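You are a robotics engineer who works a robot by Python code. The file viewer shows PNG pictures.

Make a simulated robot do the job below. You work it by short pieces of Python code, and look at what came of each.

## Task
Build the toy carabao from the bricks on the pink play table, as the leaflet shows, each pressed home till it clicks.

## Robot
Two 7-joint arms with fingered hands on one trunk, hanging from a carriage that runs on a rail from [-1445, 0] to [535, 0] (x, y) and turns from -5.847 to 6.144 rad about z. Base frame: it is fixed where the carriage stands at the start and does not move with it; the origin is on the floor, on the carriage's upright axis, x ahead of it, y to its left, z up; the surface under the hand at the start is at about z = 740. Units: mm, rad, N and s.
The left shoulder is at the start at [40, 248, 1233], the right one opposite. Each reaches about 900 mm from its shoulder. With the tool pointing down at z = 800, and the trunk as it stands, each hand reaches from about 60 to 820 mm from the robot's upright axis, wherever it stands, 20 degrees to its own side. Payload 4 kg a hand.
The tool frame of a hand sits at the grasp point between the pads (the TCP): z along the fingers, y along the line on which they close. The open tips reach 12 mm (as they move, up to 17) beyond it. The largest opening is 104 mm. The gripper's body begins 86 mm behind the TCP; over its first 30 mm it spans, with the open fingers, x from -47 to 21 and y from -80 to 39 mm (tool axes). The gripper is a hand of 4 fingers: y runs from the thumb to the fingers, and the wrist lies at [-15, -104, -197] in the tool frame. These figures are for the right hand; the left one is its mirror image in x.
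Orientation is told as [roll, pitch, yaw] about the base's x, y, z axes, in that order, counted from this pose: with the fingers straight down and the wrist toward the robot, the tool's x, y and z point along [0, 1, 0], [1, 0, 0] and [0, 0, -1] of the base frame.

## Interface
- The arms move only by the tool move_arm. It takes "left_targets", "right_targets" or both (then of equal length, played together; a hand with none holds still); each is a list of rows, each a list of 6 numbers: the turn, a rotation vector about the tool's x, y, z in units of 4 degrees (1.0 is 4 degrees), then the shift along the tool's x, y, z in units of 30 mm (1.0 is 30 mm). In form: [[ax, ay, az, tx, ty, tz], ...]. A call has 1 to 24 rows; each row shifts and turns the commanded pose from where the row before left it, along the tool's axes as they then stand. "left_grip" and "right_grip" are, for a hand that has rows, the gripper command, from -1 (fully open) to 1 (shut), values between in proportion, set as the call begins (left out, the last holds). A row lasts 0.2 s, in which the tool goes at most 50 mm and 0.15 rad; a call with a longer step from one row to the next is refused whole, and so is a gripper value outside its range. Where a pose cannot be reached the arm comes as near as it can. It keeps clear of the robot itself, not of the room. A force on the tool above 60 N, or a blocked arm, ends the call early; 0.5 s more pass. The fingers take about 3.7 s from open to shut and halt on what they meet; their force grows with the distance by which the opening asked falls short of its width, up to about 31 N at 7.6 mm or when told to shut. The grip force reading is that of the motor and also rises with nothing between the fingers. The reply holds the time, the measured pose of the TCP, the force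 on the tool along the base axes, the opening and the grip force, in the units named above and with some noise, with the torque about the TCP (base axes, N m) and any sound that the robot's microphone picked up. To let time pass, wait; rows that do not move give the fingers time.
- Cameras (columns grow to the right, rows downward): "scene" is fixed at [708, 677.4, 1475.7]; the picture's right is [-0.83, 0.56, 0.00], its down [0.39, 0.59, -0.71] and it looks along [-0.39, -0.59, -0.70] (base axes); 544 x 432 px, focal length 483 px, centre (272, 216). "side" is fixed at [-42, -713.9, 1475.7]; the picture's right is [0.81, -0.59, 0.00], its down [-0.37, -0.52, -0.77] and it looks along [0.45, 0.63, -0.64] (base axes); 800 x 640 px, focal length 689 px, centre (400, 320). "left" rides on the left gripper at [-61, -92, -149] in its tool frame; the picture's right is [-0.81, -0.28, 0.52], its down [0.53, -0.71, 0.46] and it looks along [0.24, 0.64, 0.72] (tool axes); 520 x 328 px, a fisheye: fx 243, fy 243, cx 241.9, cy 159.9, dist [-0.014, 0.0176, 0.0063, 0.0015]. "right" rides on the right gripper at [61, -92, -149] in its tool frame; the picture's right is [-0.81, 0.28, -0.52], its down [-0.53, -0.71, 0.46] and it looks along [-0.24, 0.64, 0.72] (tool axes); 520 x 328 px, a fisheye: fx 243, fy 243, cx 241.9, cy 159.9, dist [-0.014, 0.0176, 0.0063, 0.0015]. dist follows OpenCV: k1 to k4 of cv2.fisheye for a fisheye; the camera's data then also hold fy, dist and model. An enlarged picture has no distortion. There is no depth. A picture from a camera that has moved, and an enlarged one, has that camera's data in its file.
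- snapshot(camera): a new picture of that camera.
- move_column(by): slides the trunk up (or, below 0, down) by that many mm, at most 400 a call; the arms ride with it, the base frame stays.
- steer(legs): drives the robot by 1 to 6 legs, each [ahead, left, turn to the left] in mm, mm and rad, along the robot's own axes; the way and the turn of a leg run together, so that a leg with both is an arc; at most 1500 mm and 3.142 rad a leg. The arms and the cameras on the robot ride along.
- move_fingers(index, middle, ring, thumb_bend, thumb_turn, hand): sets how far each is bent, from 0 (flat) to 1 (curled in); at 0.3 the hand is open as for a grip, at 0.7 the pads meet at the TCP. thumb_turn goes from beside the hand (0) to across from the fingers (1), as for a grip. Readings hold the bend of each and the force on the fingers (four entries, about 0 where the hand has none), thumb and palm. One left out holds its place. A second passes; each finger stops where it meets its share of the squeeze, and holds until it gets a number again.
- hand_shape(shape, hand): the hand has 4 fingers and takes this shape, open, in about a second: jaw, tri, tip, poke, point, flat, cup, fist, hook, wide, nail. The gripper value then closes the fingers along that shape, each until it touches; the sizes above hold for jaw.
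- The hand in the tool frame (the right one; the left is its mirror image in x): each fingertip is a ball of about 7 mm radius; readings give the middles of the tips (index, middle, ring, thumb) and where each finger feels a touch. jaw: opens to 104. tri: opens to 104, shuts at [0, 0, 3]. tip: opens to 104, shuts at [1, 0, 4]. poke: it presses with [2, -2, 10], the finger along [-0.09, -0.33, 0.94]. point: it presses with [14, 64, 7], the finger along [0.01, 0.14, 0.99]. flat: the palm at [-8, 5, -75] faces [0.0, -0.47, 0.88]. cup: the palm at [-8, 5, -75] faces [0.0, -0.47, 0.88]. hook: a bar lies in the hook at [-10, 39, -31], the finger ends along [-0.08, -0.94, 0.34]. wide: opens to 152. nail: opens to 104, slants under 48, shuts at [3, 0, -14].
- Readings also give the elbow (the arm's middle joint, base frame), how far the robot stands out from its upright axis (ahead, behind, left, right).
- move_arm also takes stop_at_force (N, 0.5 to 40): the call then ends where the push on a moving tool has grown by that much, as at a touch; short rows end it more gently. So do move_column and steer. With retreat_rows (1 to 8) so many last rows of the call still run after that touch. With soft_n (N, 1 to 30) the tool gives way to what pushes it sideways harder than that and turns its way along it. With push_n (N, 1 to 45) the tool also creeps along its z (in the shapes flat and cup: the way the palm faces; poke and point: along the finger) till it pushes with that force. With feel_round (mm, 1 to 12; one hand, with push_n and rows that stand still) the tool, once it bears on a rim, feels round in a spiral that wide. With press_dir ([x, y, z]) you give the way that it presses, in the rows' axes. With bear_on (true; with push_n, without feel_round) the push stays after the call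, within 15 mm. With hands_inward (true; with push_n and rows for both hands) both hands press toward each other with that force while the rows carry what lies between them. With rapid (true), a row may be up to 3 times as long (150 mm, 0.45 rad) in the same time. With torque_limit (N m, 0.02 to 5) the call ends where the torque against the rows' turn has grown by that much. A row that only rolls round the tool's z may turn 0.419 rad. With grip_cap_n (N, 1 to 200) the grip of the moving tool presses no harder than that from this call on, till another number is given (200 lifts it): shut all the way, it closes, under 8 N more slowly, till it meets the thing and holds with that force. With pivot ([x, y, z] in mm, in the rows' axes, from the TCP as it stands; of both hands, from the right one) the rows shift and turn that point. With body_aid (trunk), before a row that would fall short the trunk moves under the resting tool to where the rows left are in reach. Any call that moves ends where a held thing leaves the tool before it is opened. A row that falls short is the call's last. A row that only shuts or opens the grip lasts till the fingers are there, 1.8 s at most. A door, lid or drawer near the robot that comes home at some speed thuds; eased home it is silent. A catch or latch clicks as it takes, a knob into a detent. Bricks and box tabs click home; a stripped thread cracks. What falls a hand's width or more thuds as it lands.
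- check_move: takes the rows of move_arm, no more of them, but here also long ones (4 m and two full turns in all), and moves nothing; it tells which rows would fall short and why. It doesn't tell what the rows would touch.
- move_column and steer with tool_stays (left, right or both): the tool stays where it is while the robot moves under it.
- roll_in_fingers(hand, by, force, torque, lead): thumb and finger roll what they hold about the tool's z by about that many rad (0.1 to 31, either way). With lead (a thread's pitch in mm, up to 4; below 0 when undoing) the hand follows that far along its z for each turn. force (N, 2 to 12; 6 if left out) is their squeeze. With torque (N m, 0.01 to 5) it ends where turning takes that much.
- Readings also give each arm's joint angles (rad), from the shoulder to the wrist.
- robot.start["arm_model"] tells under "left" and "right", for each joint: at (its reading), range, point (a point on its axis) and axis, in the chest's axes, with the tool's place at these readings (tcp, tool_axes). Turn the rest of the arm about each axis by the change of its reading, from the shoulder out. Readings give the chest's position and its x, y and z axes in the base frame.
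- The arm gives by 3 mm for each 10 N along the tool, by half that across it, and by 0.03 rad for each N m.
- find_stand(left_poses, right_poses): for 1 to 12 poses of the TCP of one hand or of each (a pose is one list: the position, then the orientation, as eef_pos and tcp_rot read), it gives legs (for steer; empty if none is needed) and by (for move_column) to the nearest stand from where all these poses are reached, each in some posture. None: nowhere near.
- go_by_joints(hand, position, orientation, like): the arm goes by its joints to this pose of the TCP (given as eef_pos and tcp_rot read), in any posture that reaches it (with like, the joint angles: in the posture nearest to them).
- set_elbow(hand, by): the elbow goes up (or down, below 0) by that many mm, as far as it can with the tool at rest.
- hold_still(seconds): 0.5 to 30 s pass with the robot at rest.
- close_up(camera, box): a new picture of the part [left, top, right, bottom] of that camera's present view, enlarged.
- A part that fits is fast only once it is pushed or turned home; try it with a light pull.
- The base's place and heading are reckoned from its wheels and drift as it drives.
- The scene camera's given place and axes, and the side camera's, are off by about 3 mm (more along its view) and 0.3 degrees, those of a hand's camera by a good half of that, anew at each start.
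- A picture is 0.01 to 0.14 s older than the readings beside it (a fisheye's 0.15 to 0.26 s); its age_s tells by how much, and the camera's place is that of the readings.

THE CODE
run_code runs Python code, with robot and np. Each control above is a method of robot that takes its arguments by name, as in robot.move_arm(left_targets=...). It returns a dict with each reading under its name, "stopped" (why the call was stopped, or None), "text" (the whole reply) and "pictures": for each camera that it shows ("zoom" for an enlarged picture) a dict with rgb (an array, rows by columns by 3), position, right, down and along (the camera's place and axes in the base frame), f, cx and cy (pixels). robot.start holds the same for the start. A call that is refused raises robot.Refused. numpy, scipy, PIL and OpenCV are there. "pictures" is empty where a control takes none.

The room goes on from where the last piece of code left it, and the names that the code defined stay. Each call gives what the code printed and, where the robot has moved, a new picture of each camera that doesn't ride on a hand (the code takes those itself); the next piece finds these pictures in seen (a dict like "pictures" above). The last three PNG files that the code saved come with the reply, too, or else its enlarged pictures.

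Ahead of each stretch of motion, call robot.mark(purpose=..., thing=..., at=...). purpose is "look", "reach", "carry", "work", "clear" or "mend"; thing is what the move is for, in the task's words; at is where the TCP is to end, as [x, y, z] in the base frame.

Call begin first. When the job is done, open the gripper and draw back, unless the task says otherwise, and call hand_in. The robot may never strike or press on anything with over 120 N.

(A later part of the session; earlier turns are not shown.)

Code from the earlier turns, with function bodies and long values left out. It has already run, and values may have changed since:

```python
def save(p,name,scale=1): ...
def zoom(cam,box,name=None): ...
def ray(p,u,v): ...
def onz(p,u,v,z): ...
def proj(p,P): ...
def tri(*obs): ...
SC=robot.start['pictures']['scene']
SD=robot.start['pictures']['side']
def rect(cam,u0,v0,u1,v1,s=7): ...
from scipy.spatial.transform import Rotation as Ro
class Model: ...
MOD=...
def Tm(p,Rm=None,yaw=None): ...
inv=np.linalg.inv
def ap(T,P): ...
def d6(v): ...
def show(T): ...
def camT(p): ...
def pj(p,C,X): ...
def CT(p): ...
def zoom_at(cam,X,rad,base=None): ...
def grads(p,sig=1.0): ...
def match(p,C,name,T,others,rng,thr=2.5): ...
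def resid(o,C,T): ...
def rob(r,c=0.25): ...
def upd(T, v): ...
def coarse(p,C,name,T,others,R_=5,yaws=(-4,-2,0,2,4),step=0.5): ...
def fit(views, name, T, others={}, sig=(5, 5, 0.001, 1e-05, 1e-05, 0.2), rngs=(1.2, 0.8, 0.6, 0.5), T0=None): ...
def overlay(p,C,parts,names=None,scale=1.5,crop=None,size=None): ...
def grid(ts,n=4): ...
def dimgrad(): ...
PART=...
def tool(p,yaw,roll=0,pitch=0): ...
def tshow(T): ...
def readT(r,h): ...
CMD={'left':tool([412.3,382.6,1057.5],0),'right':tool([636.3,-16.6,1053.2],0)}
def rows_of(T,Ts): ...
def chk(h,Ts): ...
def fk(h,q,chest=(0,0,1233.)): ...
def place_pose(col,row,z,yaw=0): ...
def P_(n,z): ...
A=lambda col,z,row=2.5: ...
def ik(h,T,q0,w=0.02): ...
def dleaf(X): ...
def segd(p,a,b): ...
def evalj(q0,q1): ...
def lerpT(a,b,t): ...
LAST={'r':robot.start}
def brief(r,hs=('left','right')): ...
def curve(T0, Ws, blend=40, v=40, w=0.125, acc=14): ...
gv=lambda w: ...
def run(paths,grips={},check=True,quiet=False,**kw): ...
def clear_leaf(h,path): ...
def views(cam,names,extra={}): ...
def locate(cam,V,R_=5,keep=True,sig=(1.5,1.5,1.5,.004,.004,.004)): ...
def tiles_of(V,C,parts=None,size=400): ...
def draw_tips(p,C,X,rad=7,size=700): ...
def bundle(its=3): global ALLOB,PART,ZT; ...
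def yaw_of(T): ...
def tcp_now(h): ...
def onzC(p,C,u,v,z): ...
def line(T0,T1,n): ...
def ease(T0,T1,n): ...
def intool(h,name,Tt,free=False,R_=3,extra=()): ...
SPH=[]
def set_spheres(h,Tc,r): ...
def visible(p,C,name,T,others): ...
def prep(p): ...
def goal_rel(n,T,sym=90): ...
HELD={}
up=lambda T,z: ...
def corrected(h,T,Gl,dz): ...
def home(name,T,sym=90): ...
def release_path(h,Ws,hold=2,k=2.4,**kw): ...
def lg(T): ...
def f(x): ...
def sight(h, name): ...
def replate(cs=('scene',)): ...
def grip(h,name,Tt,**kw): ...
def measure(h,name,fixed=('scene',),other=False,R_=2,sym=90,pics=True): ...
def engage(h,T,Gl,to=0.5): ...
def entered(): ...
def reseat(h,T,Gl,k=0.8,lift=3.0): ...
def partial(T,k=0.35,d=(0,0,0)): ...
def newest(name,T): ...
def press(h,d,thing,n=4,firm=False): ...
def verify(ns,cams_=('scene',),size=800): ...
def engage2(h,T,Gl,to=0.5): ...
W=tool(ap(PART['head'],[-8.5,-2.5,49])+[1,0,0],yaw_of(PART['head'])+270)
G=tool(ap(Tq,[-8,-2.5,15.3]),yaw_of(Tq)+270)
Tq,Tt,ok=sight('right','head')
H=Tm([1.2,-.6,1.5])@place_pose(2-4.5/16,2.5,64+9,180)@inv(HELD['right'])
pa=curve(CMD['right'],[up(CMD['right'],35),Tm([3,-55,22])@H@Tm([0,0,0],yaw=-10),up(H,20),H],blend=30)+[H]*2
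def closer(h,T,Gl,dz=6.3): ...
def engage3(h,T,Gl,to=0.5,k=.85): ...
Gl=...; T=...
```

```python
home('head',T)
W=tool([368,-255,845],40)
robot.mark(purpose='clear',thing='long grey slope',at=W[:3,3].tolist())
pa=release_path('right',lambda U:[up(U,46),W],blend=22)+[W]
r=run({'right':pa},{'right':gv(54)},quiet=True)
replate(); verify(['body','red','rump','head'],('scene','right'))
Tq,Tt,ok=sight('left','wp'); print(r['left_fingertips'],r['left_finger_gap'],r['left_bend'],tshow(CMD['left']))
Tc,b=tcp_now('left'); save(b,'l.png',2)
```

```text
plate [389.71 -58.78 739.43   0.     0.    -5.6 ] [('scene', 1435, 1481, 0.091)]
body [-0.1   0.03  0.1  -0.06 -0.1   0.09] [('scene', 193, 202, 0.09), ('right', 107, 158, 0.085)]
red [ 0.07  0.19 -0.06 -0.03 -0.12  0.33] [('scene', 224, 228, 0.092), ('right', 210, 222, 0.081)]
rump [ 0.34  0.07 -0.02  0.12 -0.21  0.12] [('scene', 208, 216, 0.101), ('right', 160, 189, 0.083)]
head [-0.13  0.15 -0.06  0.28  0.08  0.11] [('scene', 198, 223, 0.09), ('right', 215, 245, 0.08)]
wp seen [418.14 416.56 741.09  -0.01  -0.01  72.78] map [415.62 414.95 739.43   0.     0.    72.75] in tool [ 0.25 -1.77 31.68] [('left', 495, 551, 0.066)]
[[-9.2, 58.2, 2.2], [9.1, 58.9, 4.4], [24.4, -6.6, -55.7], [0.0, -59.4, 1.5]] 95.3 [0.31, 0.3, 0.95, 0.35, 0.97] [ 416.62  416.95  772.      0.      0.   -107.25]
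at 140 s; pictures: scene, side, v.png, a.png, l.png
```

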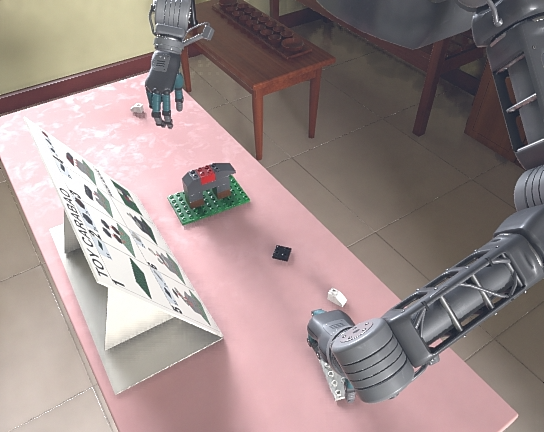

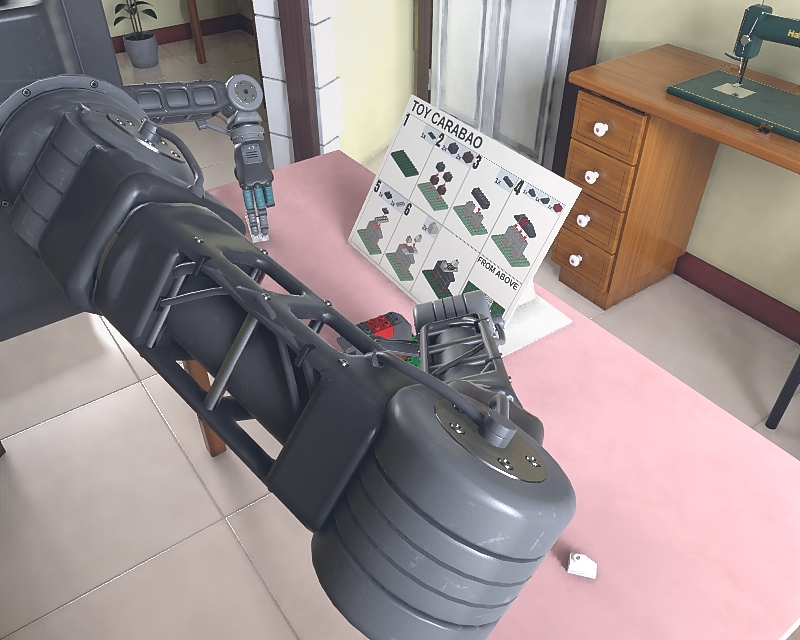

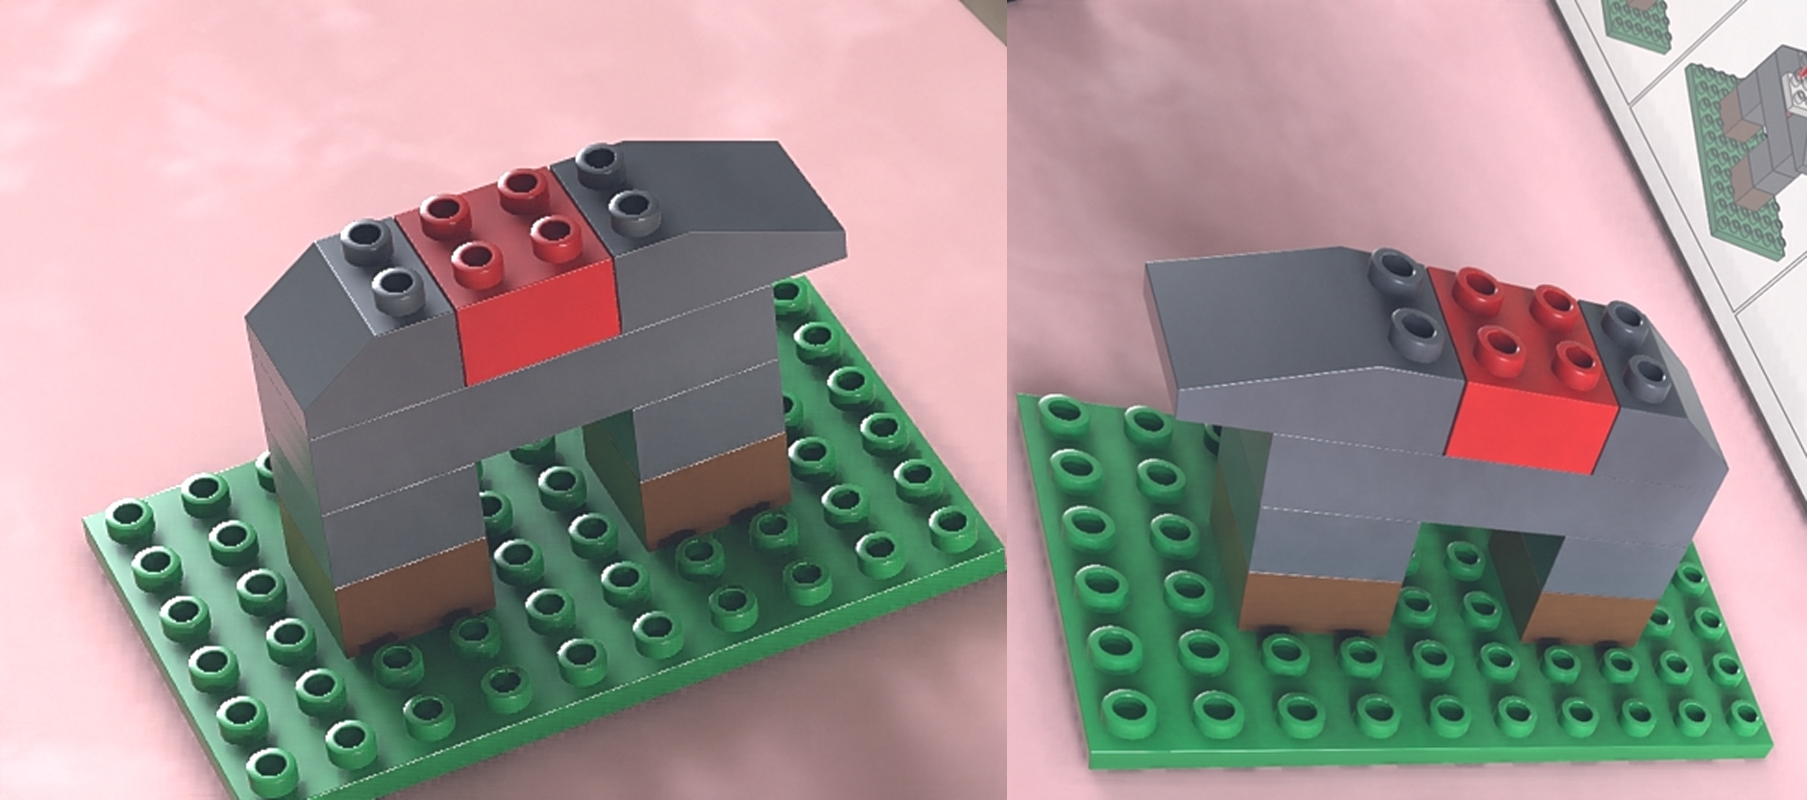

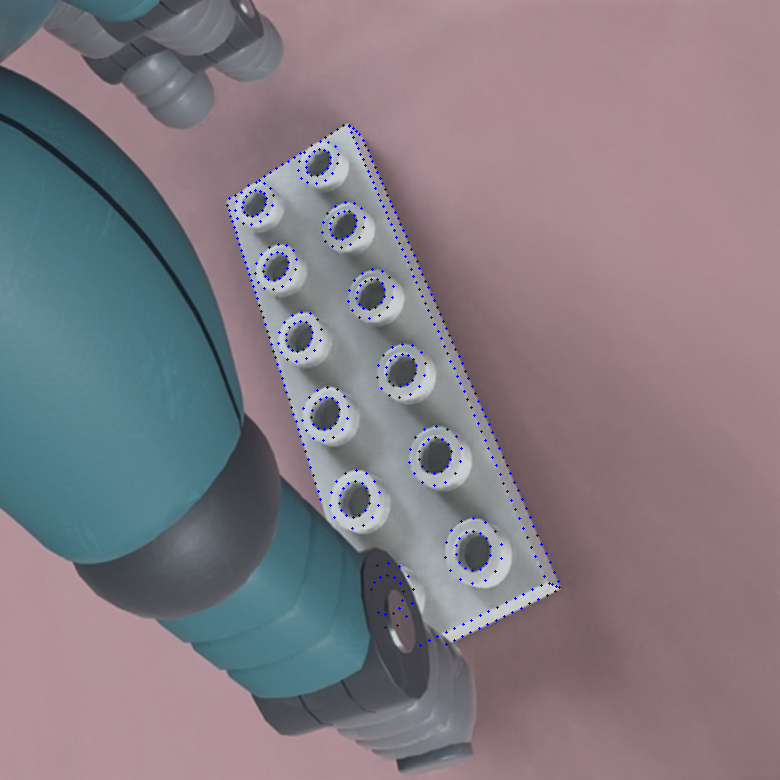

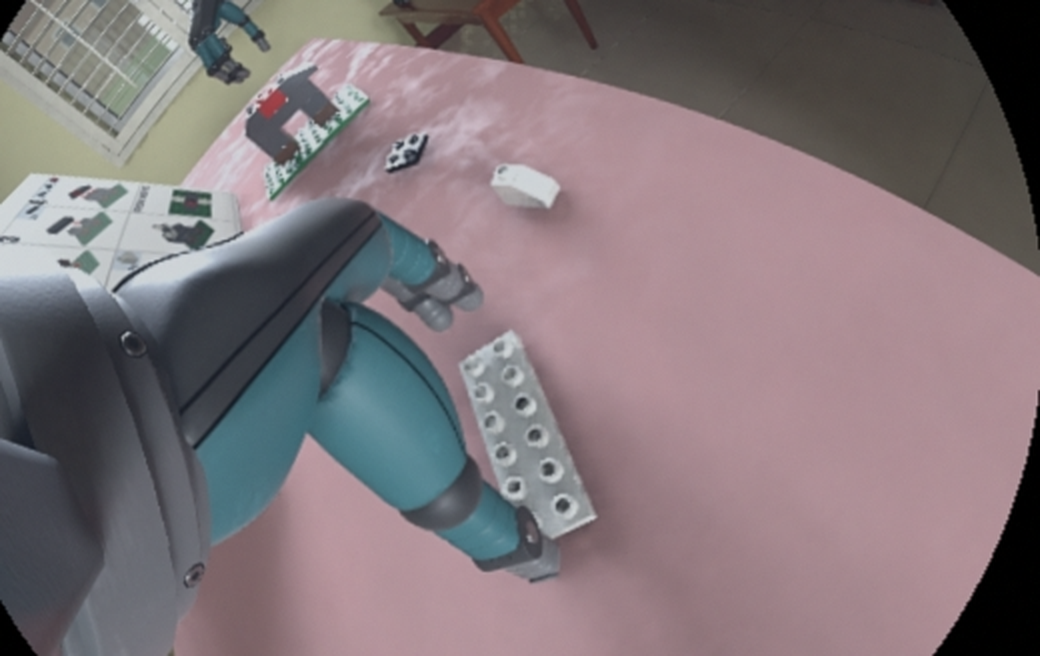

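```python
tips=ap(Tc,r['left_fingertips'])[[0,1,3]]
pf2=zoom_at('left',tips[:2].mean(0),25,b); pt2=zoom_at('left',tips[2],20,b)
save(np.hstack([draw_tips(pf2,CT(pf2),tips,size=500),draw_tips(pt2,CT(pt2),tips,size=500)]),'b.png')
G=tool(Tq[:3,3]+[0,0,8.6],yaw_of(Tq)-180)@Tm([0,0.5,0],Ro.from_euler('xy',[-.7,2.5],degrees=True).as_matrix())
robot.mark(purpose='reach',thing='white plate',at=G[:3,3].tolist())
r=run({'left':ease(CMD['left'],up(G,9),2)+[up(G,4.5),up(G,1.5),G,G,G]},quiet=True,stop_at_force=9)
brief(r,('left',))
Tq,Tt,ok=sight('left','wp')
q=zoom_at('scene',P_('wp',745),60,SC); q2=zoom_at('side',P_('wp',745),40,SD); save(np.hstack([overlay(q,CT(q),{},size=640),overlay(q2,CT(q2),{},size=640,crop=(P_('wp',745),50))]),'c.png')
```

```text
clock: 143.6
left_eef_pos: [417.9, 416.9, 749.9]
left_tcp_rot: [0.043, -0.015, -1.874]
left_ft_force: [0.8, -0.1, 2.7]
left_mean force: [0.22, 0.75, 2.8]
left_wrist_torque: [-0.12, 0.07, 0.0]
left_finger_gap: 94.9
left_finger_force: 0.1
left_shape: tri
left_bend: [0.31, 0.3, 0.95, 0.35, 0.97]
left_finger forces: [0.0, 2.2, 0.1, 0.0, 0.1, 0.0]
left_fingertips: [[-9.2, 58.2, 2.2], [8.9, 58.8, 2.7], [24.4, -6.6, -55.7], [0.0, -59.4, 1.5]]
left_touch: [-, [3.8, 61.4, 11.4], -, -]
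left_joint angles: [0.215, 0.88, -0.319, 1.312, 1.56, -1.571, -1.955]
left_elbow: [112.7, 491.7, 1030.5]
left joints allow a turn about the tool's z of: [1.571, -6.109]
chest position: [0.5, 0.1, 1233.2]
wp seen [418.14 416.53 741.23   0.02   0.05  72.79] map [415.62 414.95 739.43   0.     0.    72.75] in tool [-0.12 -0.    9.02] [('left', 430, 476, 0.072)]
at 144 s; pictures: scene, side, b.png, a.png, c.png
```

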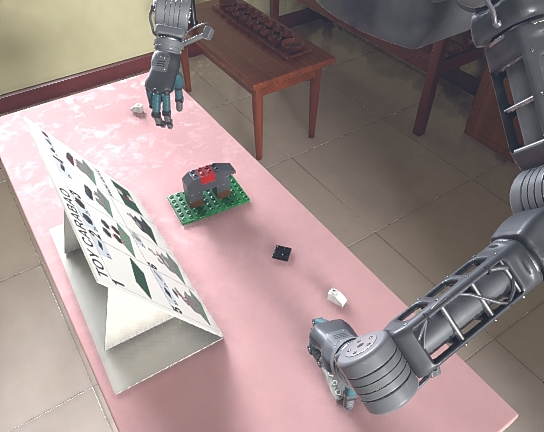

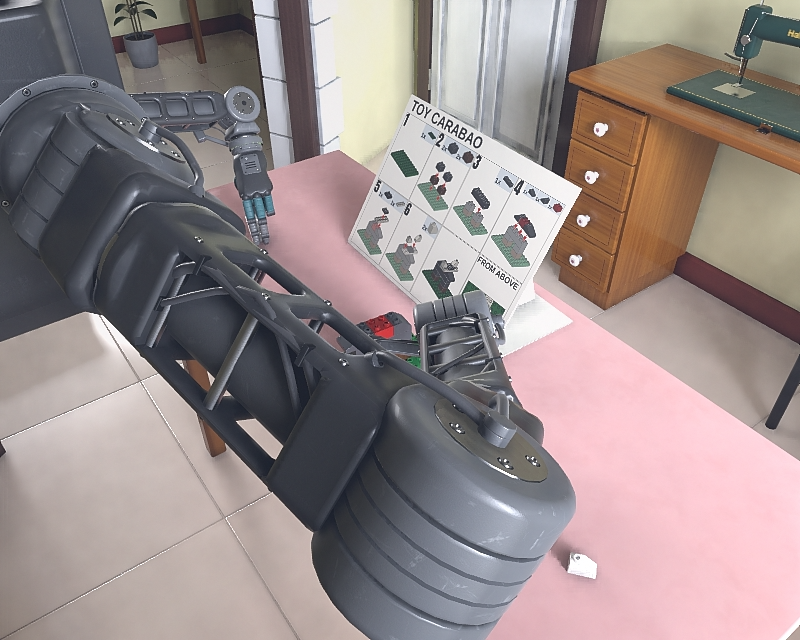

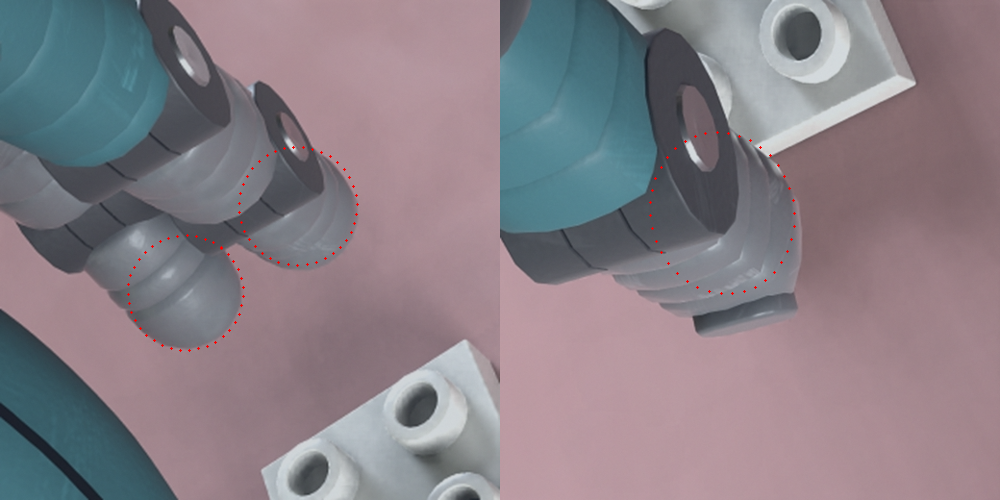

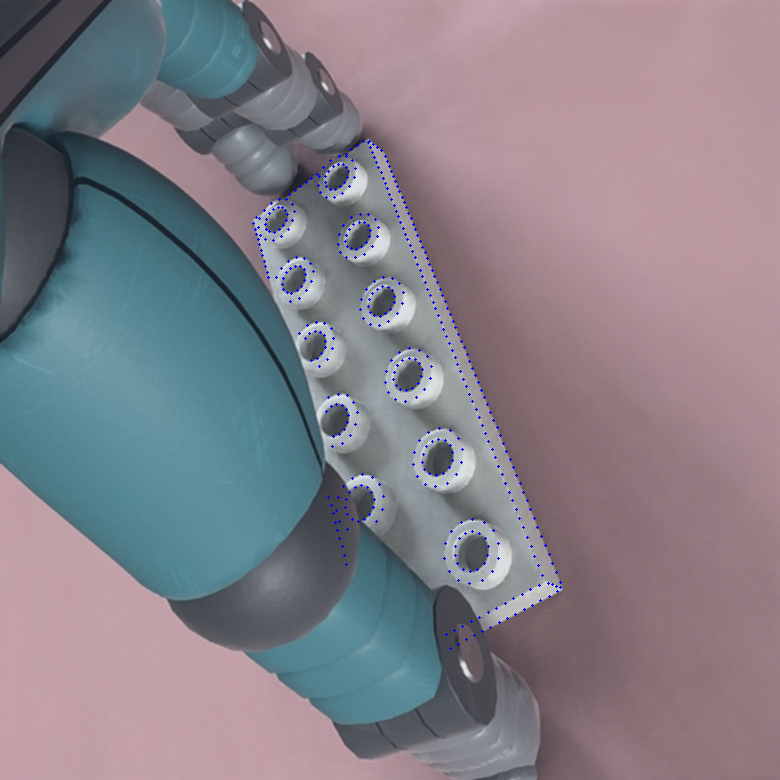

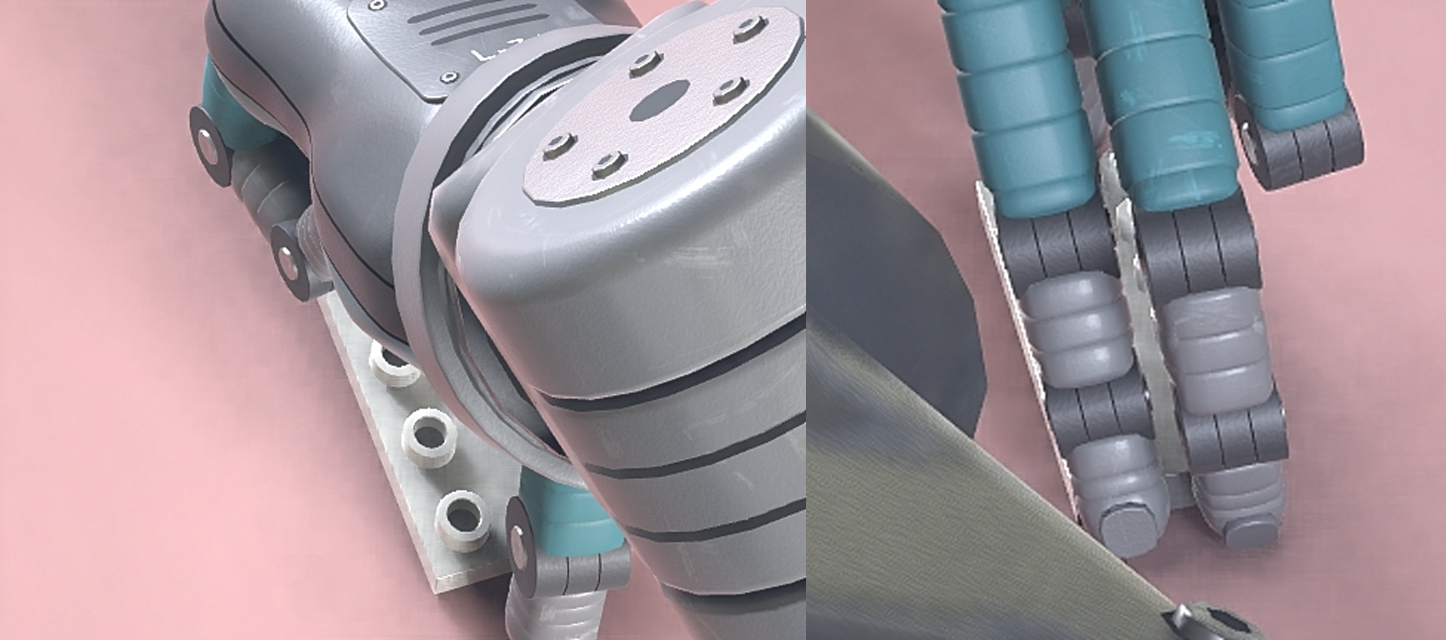

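```python
G=up(CMD['left'],-2.0)
r=run({'left':[G,G,G]},quiet=True,check=False); print(r['left_mean force'],r['left_finger forces'],r['left_fingertips'],r.get('left_touch'))
ok=grip('left','wp',Tt,grip_cap_n=13); brief(LAST['r'],('left',))
q=zoom_at('scene',P_('wp',745)+[0,20,0],60,SC); q2=zoom_at('side',P_('wp',745),40,SD); save(np.hstack([overlay(q,CT(q),{},size=640),overlay(q2,CT(q2),{},size=640,crop=(P_('wp',745),50))]),'c.png')
print('tips in part frame',ap(inv(HELD['left']),LAST['r']['left_fingertips']))
```

```text
[-0.74, 1.19, 6.22] [0.0, 6.0, 0.0, 0.0, 0.7, 0.1] [[-9.2, 58.2, 2.2], [9.6, 58.5, 4.2], [24.4, -6.6, -55.7], [0.0, -59.4, 1.5]] [None, [4.7, 62.1, 11.0], None, [0.4, -60.0, 8.2]]
gap 91.1 [6.1, 7.1, 0.0, 0.0, 13.2, 0.1] [[-9.3, 53.2, 3.6], [7.9, 52.9, 4.2], [24.9, -6.8, -60.0], [0.7, -51.8, 3.6]] [[-9.6, 48.9, 4.8], [6.9, 50.7, 8.3], None, [0.1, -49.1, 5.2]] [-0.2, 0.6, 7.5]
wp in tool [-0.39 -0.43  9.57] world [419.94 416.69 740.64   0.13  -0.11  72.06] [('left', 414, 464, 0.072)]
clock: 148.9
left_eef_pos: [418.9, 416.5, 749.3]
left_tcp_rot: [0.045, -0.013, -1.873]
left_ft_force: [-0.2, 0.6, 7.5]
left_mean force: [-0.85, -0.28, 7.84]
left_wrist_torque: [-0.02, 0.01, 0.04]
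left_finger_gap: 91.1
left_finger_force: 13.4
left_shape: tri
left_bend: [0.34, 0.34, 0.98, 0.38, 0.98]
left_finger forces: [6.1, 7.1, 0.0, 0.0, 13.2, 0.1]
left_fingertips: [[-9.3, 53.2, 3.6], [7.9, 52.9, 4.2], [24.9, -6.8, -60.0], [0.7, -51.8, 3.6]]
left_touch: [[-9.6, 48.9, 4.8], [6.9, 50.7, 8.3], -, [0.1, -49.1, 5.2]]
left_joint angles: [0.215, 0.88, -0.318, 1.316, 1.56, -1.569, -1.953]
left_elbow: [113.5, 491.0, 1030.0]
left joints allow a turn about the tool's z of: [1.571, -6.109]
chest position: [0.8, 0.3, 1233.2]
tips in part frame [[-53.64   8.6    6.35]
 [-53.15  -8.6    6.56]
 [  7.66 -21.9   70.58]
 [ 51.46  -0.26   5.24]]
at 149 s; pictures: scene, side, g.png, c.png
```

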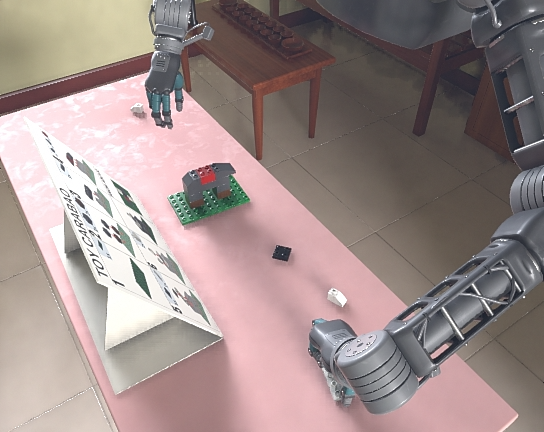

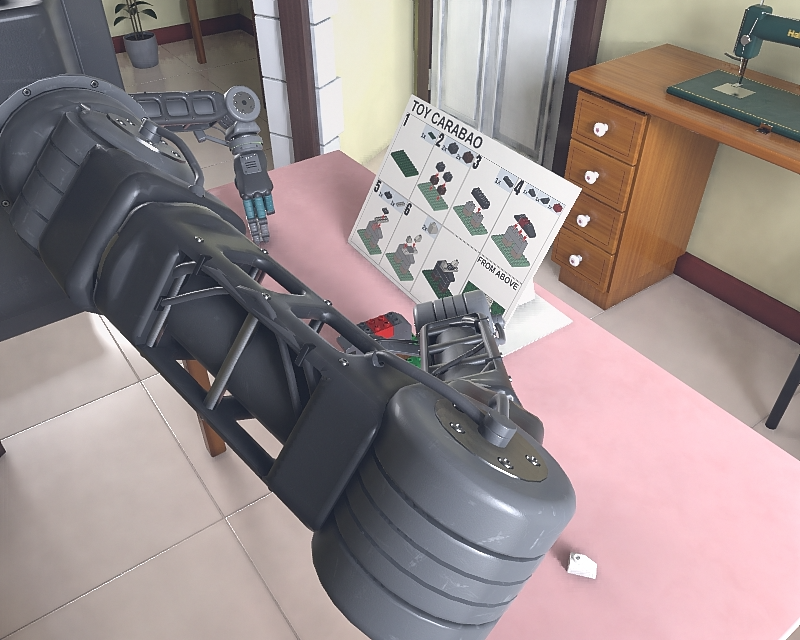

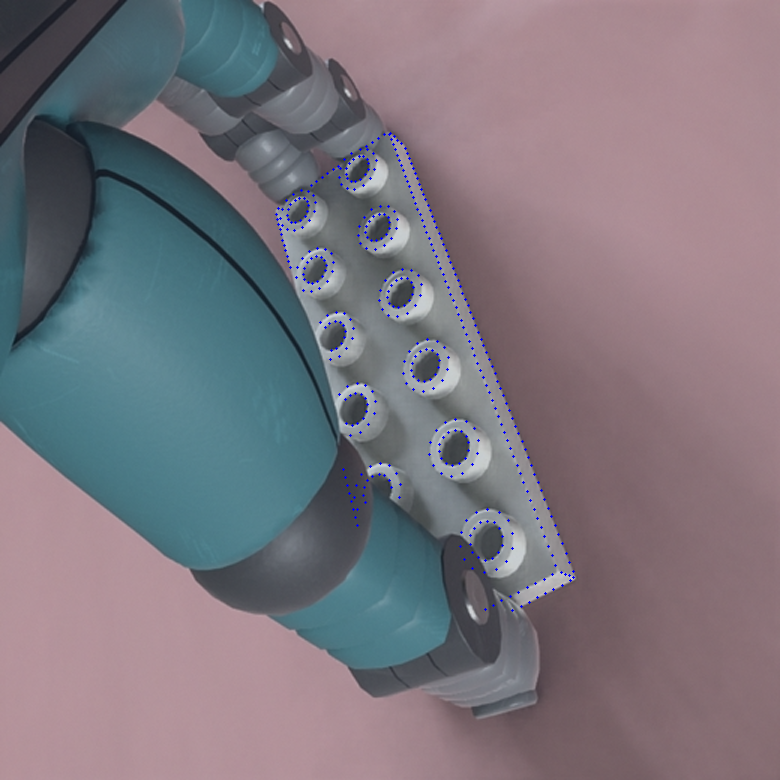

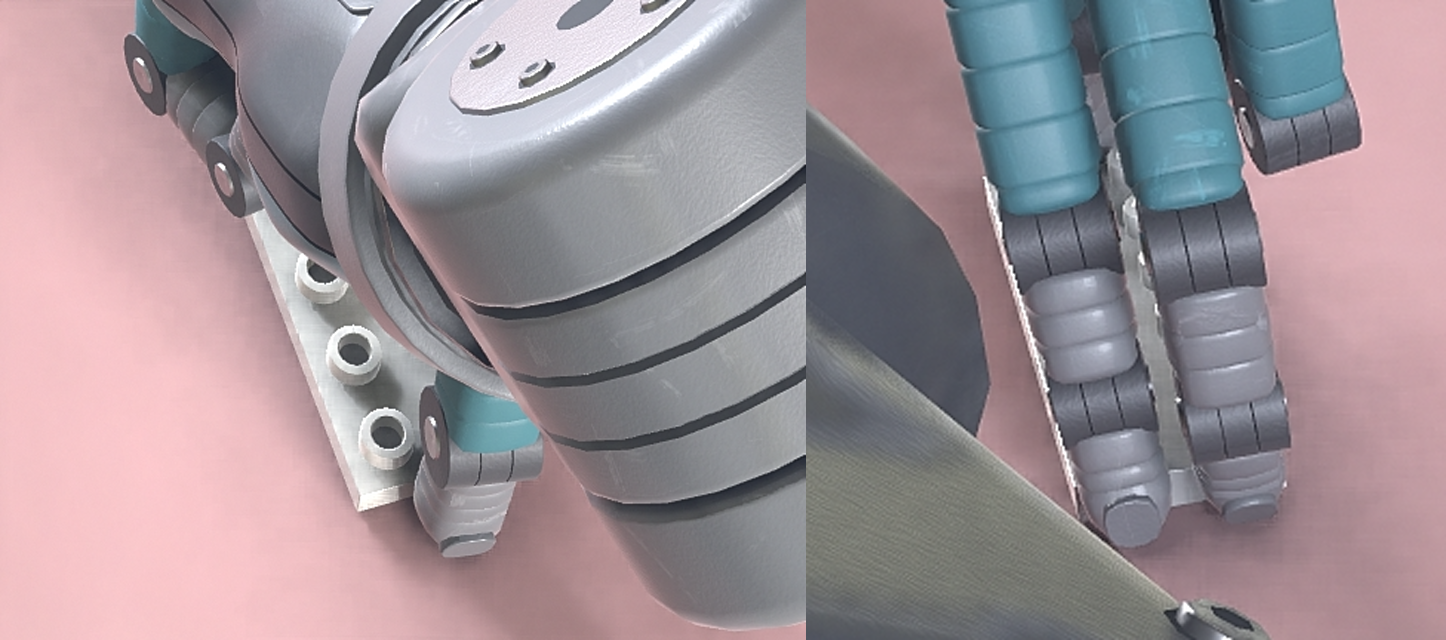

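```python
def held(h,name):
    r=LAST['r']; Tc,b=tcp_now(h); set_spheres(h,Tc,r); T=Tc@HELD[h]; p=prep(zoom_at(h,ap(T,[0,0,8]),np.hypot(MOD[name].nx,MOD[name].ny)*8+12,b)); C=CT(p)
    T=coarse(p,C,name,T,{},3); T,info=fit([(p,C)],name,T,{},sig=(3,3,2,.05,.05,.1),rngs=(1.5,1.2,.8,.6,.5))
    HELD[h]=inv(Tc)@T; print(name,'in tool',HELD[h][:3,3],'world',show(T),info,r[h+'_finger forces']); save(overlay(p,C,{name:T}),'g.png')
    print('tips in part frame',ap(inv(HELD[h]),r[h+'_fingertips'])[[0,1,3]].round(1).tolist())
    return info[0][1]>.55*info[0][2] and info[0][3]<.16
robot.mark(purpose='carry',thing='white plate',at=A(3.5,832).tolist())
G=CMD['left']; r=run({'left':[up(G,4),up(G,11),up(G,16),up(G,16)]},quiet=True,check=False)
held('left','wp')
```

```text
clock: 150.3
left_eef_pos: [416.2, 416.7, 763.2]
left_tcp_rot: [0.041, -0.011, -1.873]
left_ft_force: [0.0, 0.1, 0.2]
left_wrist_torque: [-0.02, 0.03, 0.0]
left_finger_gap: 72.0
left_finger_force: 0.1
left_shape: tri
left_bend: [0.39, 0.43, 0.96, 0.44, 0.99]
left_finger forces: [0.0, 0.0, 0.1, 0.0, 0.0, 0.0]
left_fingertips: [[-8.0, 45.9, 4.0], [8.1, 41.4, 3.3], [25.3, -7.5, -56.7], [-0.1, -41.0, 2.5]]
left_joint angles: [0.204, 0.901, -0.304, 1.358, 1.573, -1.581, -1.923]
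left_elbow: [113.9, 494.5, 1035.9]
left joints allow a turn about the tool's z of: [1.571, -6.109]
chest position: [0.4, -0.2, 1233.2]
stopped in row 4 (left hand): the held thing left the tool; the commanded pose is now the measured one
STOPPED stopped in row 4 (left hand): the held thing left the tool; the commanded pose is now the measured one
left cmd [ 417.29  418.06  762.92    2.5    -0.7  -107.25] read [ 416.2   416.7   763.2     2.35   -0.63 -107.31]
wp in tool [-4.16 -2.46  9.01] world [414.1  417.97 754.34   0.57  -1.26  72.39] [('left', 251, 485, 0.126)] [0.0, 0.0, 0.1, 0.0, 0.0, 0.0]
tips in part frame [[-48.2, 3.8, 6.4], [-43.6, -12.2, 7.8], [38.8, -3.5, 5.4]]
at 150 s; pictures: scene, side, g.png
```

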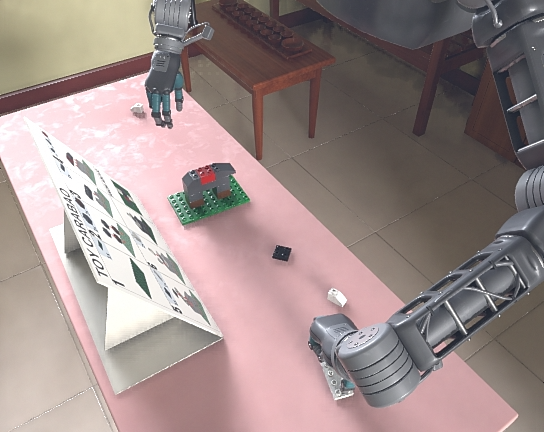

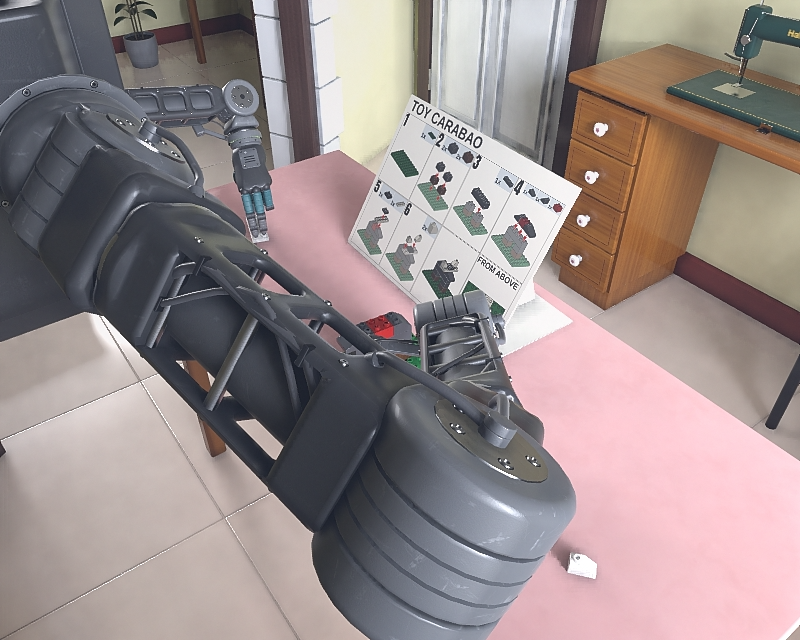

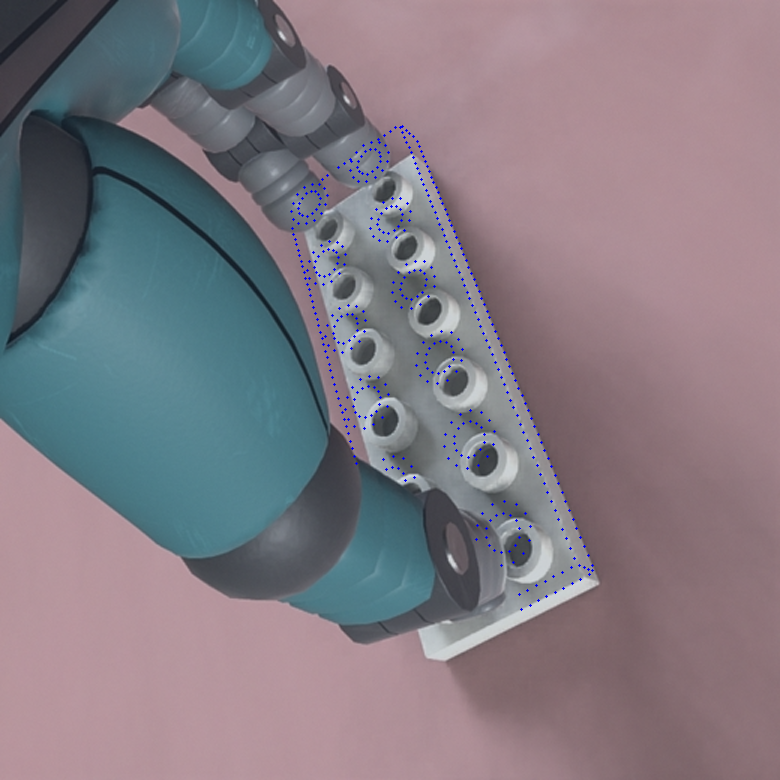

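```python
CMD['left']=Tm(readT(r,'left')[:3,3],CMD['left'][:3,:3])
SPH.clear(); q=prep(zoom_at('scene',P_('wp',745),60,SC)); Tn=coarse(q,CT(q),'wp',PART['wp'],{},5); Tn,info=fit([(q,CT(q))],'wp',Tn); print(show(Tn),info)
Tq,Tt,ok=sight('left','wp'); assert ok
PART['wp']=Tn
W=tool(ap(Tq,[32,0,32]),yaw_of(Tq)-90)
robot.mark(purpose='mend',thing='white plate',at=up(W,-32)[:3,3].tolist())
pa=curve(CMD['left'],[up(lerpT(CMD['left'],W,.15),7),W],w=.14)
r=run({'left':pa},{'left':-1.0},quiet=True)
r=robot.hand_shape(shape='nail',hand='left'); brief(r,('left',))
G=up(W,-10); r=run({'left':ease(W,G,9)+[G]*2},{'left':gv(43)})
Tq,Tt,ok=sight('left','wp')
q=zoom_at('scene',G[:3,3],60,SC); save(overlay(q,CT(q),{},size=900),'c.png')
```

```text
[414.57 413.61 739.43   0.     0.    72.62] [('scene', 369, 591, 0.072)]
wp seen [416.94 414.04 740.94   0.05   0.01  72.32] map [415.62 414.95 739.43   0.     0.    72.75] in tool [-0.95  0.34 22.58] [('left', 375, 468, 0.134)]
clock: 156.8
left_eef_pos: [426.5, 445.1, 773.4]
left_tcp_rot: [0.0, -0.001, -0.307]
left_ft_force: [-0.3, 0.5, 0.0]
left_wrist_torque: [0.0, 0.04, -0.01]
left_finger_gap: 104.0
left_finger_force: 0.1
left_shape: nail
left_bend: [0.3, 0.9, 0.95, 0.3, 0.97]
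left_finger forces: [0.1, 0.0, 0.0, 0.0, 0.1, 0.0]
left_fingertips: [[0.3, 58.1, 2.4], [9.7, -3.5, -41.9], [25.3, -7.5, -56.7], [0.0, -59.3, 2.2]]
left_joint angles: [-0.426, 0.883, 0.162, 1.829, 1.051, -0.805, -0.288]
left_elbow: [-17.6, 499.1, 1035.6]
chest position: [-1.5, 0.6, 1234.6]
clock: 160.4
left_eef_pos: [427.7, 446.2, 763.8]
left_tcp_rot: [0.0, -0.001, -0.307]
left_ft_force: [-0.8, 0.4, -0.3]
left_mean force: [0.05, -0.52, 0.45]
left_wrist_torque: [-0.03, 0.04, -0.03]
left_finger_gap: 43.3
left_finger_force: 0.1
left_shape: nail
left_bend: [0.63, 0.93, 0.95, 0.41, 1.0]
left_finger forces: [0.0, 0.0, 0.0, 0.0, 0.0, 0.0]
left_fingertips: [[-1.2, 28.0, -14.2], [8.8, -3.3, -47.0], [25.0, -7.1, -55.2], [-1.2, -29.6, -14.5]]
left_joint angles: [-0.408, 0.873, 0.138, 1.801, 1.047, -0.789, -0.304]
left_elbow: [-11.5, 502.2, 1034.2]
left joints allow a turn about the tool's z of: [2.967, -4.363]
chest position: [-1.5, 0.6, 1234.6]
left cmd [425.71 446.63 762.6    0.     0.   -17.68] read [427.7  446.2  763.8    0.    -0.06 -17.59]
wp seen [417.29 413.95 741.06  -0.05   0.    72.47] map [414.57 413.61 739.43   0.     0.    72.62] in tool [-33.08  -1.96  22.42] [('left', 504, 539, 0.072)]
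at 160 s; pictures: scene, side, a.png, c.png
```

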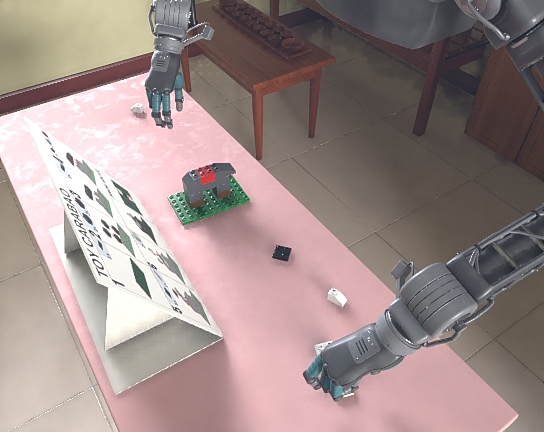

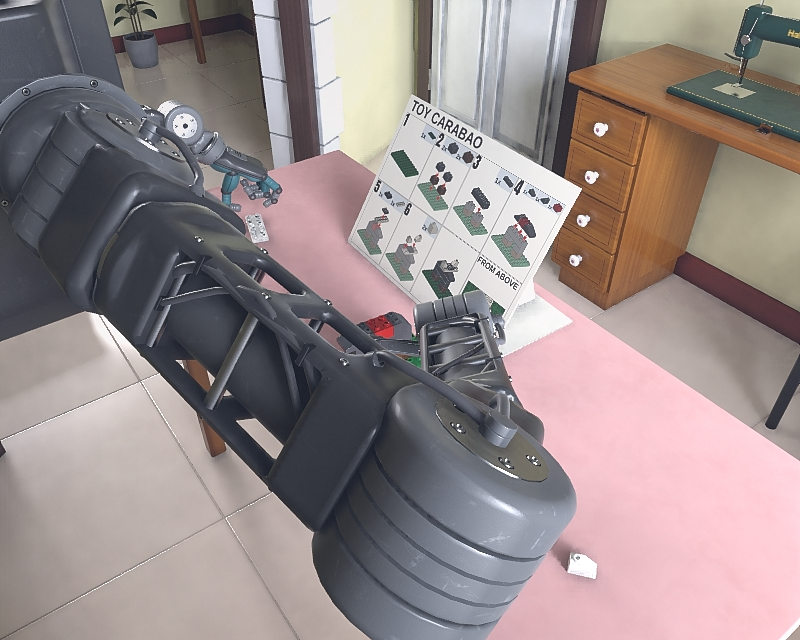

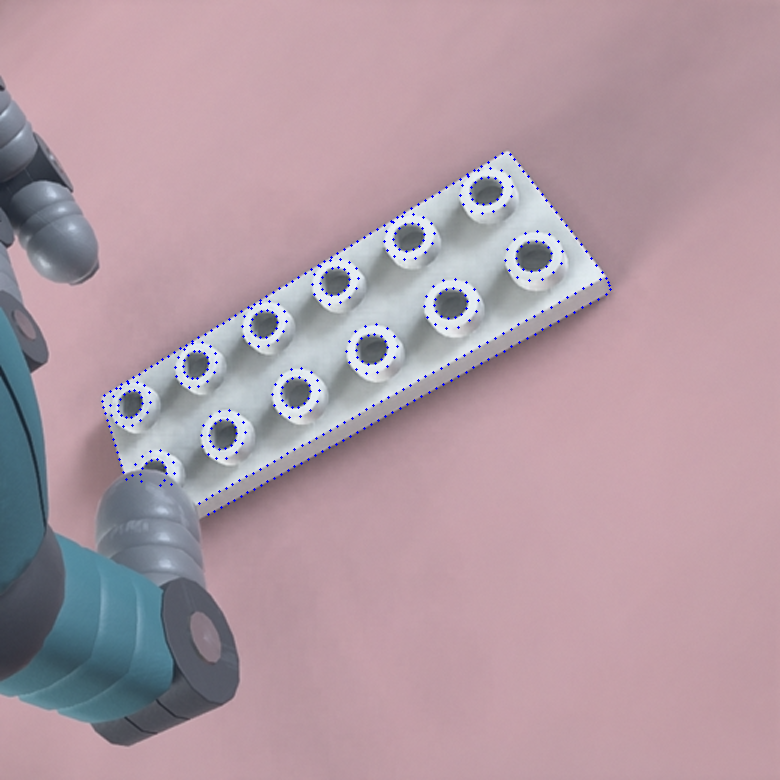

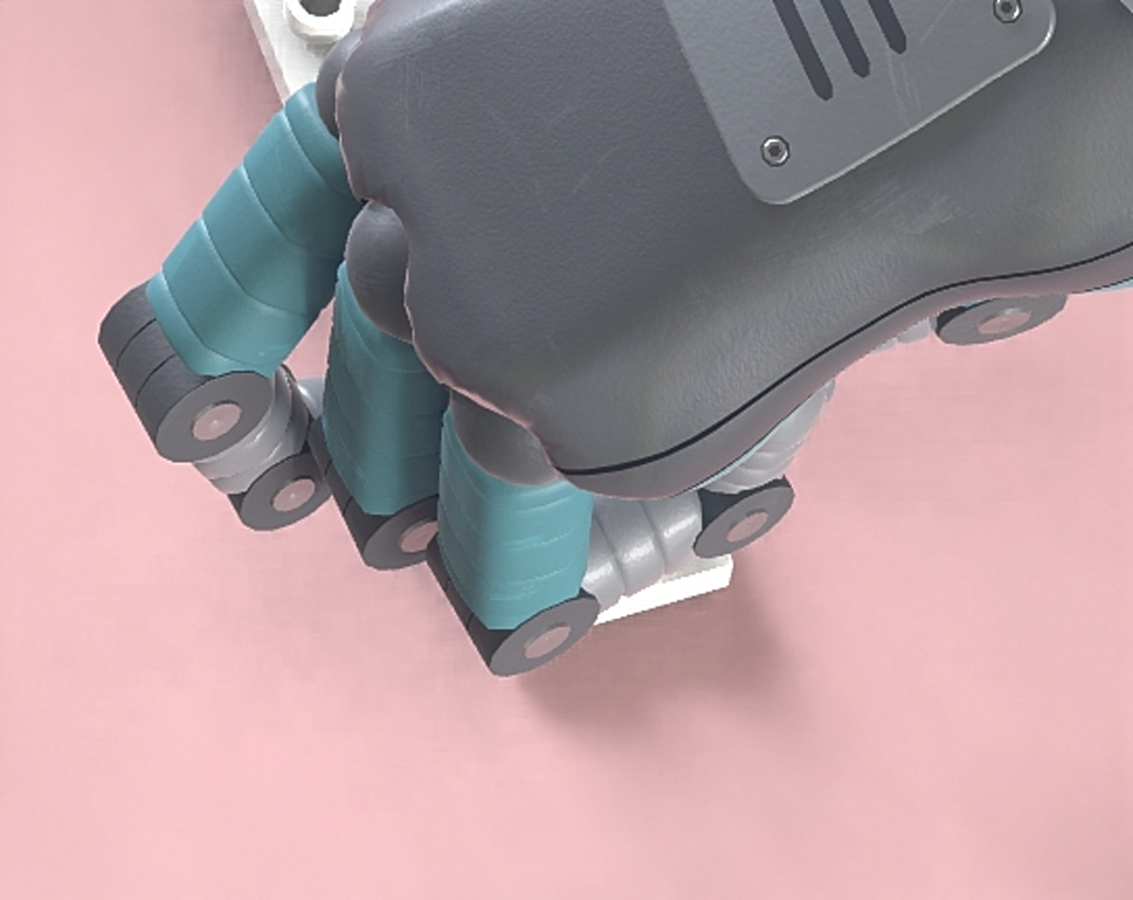

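```python
q2=zoom_at('side',G[:3,3]+[0,0,10],40,SD); save(overlay(q2,CT(q2),{},size=1000,crop=(G[:3,3]+[0,0,10],65)),'c.png')
```

```text
at 160 s; pictures: c.png
```

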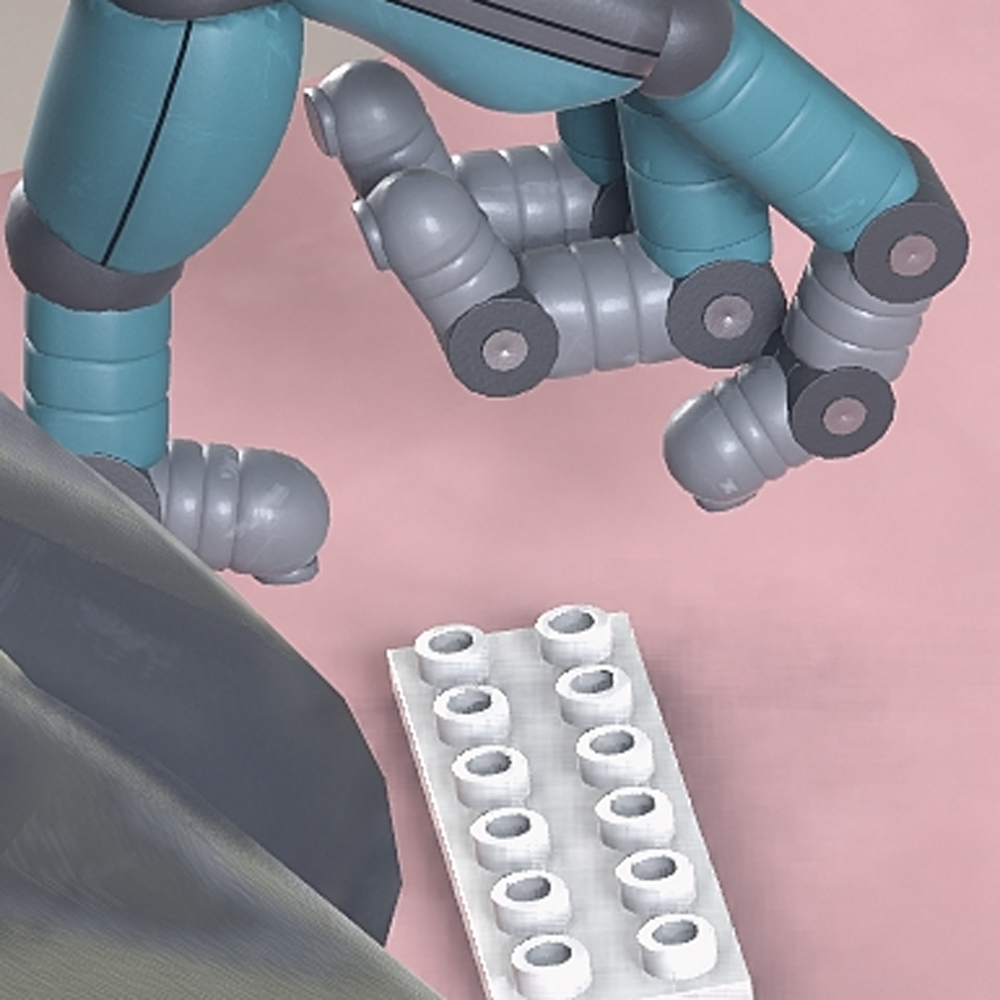

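```python
bias=readT(r,'left')[:3,3]-CMD['left'][:3,3]
G=CMD['left']@Tm([0,-1.1,25.5])
r=run({'left':ease(CMD['left'],G,4)},quiet=True)
r=run({'left':[G]*6},quiet=True,check=False,push_n=3); brief(r,('left',))
Tq,Tt,ok=sight('left','wp')
q2=zoom_at('side',G[:3,3]+[0,0,10],40,SD); save(overlay(q2,CT(q2),{},size=800,crop=(G[:3,3]+[0,0,10],55)),'c.png')
```

```text
clock: 162.9
left_eef_pos: [425.7, 446.5, 733.8]
left_tcp_rot: [-0.002, -0.003, -0.307]
left_ft_force: [-0.5, -0.6, 3.3]
left_mean force: [-0.18, 0.22, 0.78]
left_wrist_torque: [-0.02, 0.02, 0.0]
left_finger_gap: 43.3
left_finger_force: 0.1
left_shape: nail
left_bend: [0.63, 0.93, 0.95, 0.41, 1.0]
left_finger forces: [1.3, 0.0, 0.0, 0.0, 2.5, 0.1]
left_fingertips: [[-1.2, 28.0, -14.2], [8.8, -3.3, -47.0], [25.0, -7.1, -55.2], [-1.2, -29.6, -14.5]]
left_touch: [[-4.3, 24.5, -6.7], -, -, [1.6, -24.2, -7.7]]
left_joint angles: [-0.377, 0.841, 0.08, 1.728, 1.047, -0.737, -0.358]
left_elbow: [-11.4, 488.8, 1023.2]
left joints allow a turn about the tool's z of: [2.967, -4.363]
chest position: [-1.4, 0.6, 1234.7]
wp seen [415.62 414.59 741.74  -0.06  -0.01  72.38] map [414.57 413.61 739.43   0.     0.    72.62] in tool [-33.27  -0.54  -7.53] [('left', 484, 521, 0.073)]
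at 163 s; pictures: scene, side, a.png, c.png
```

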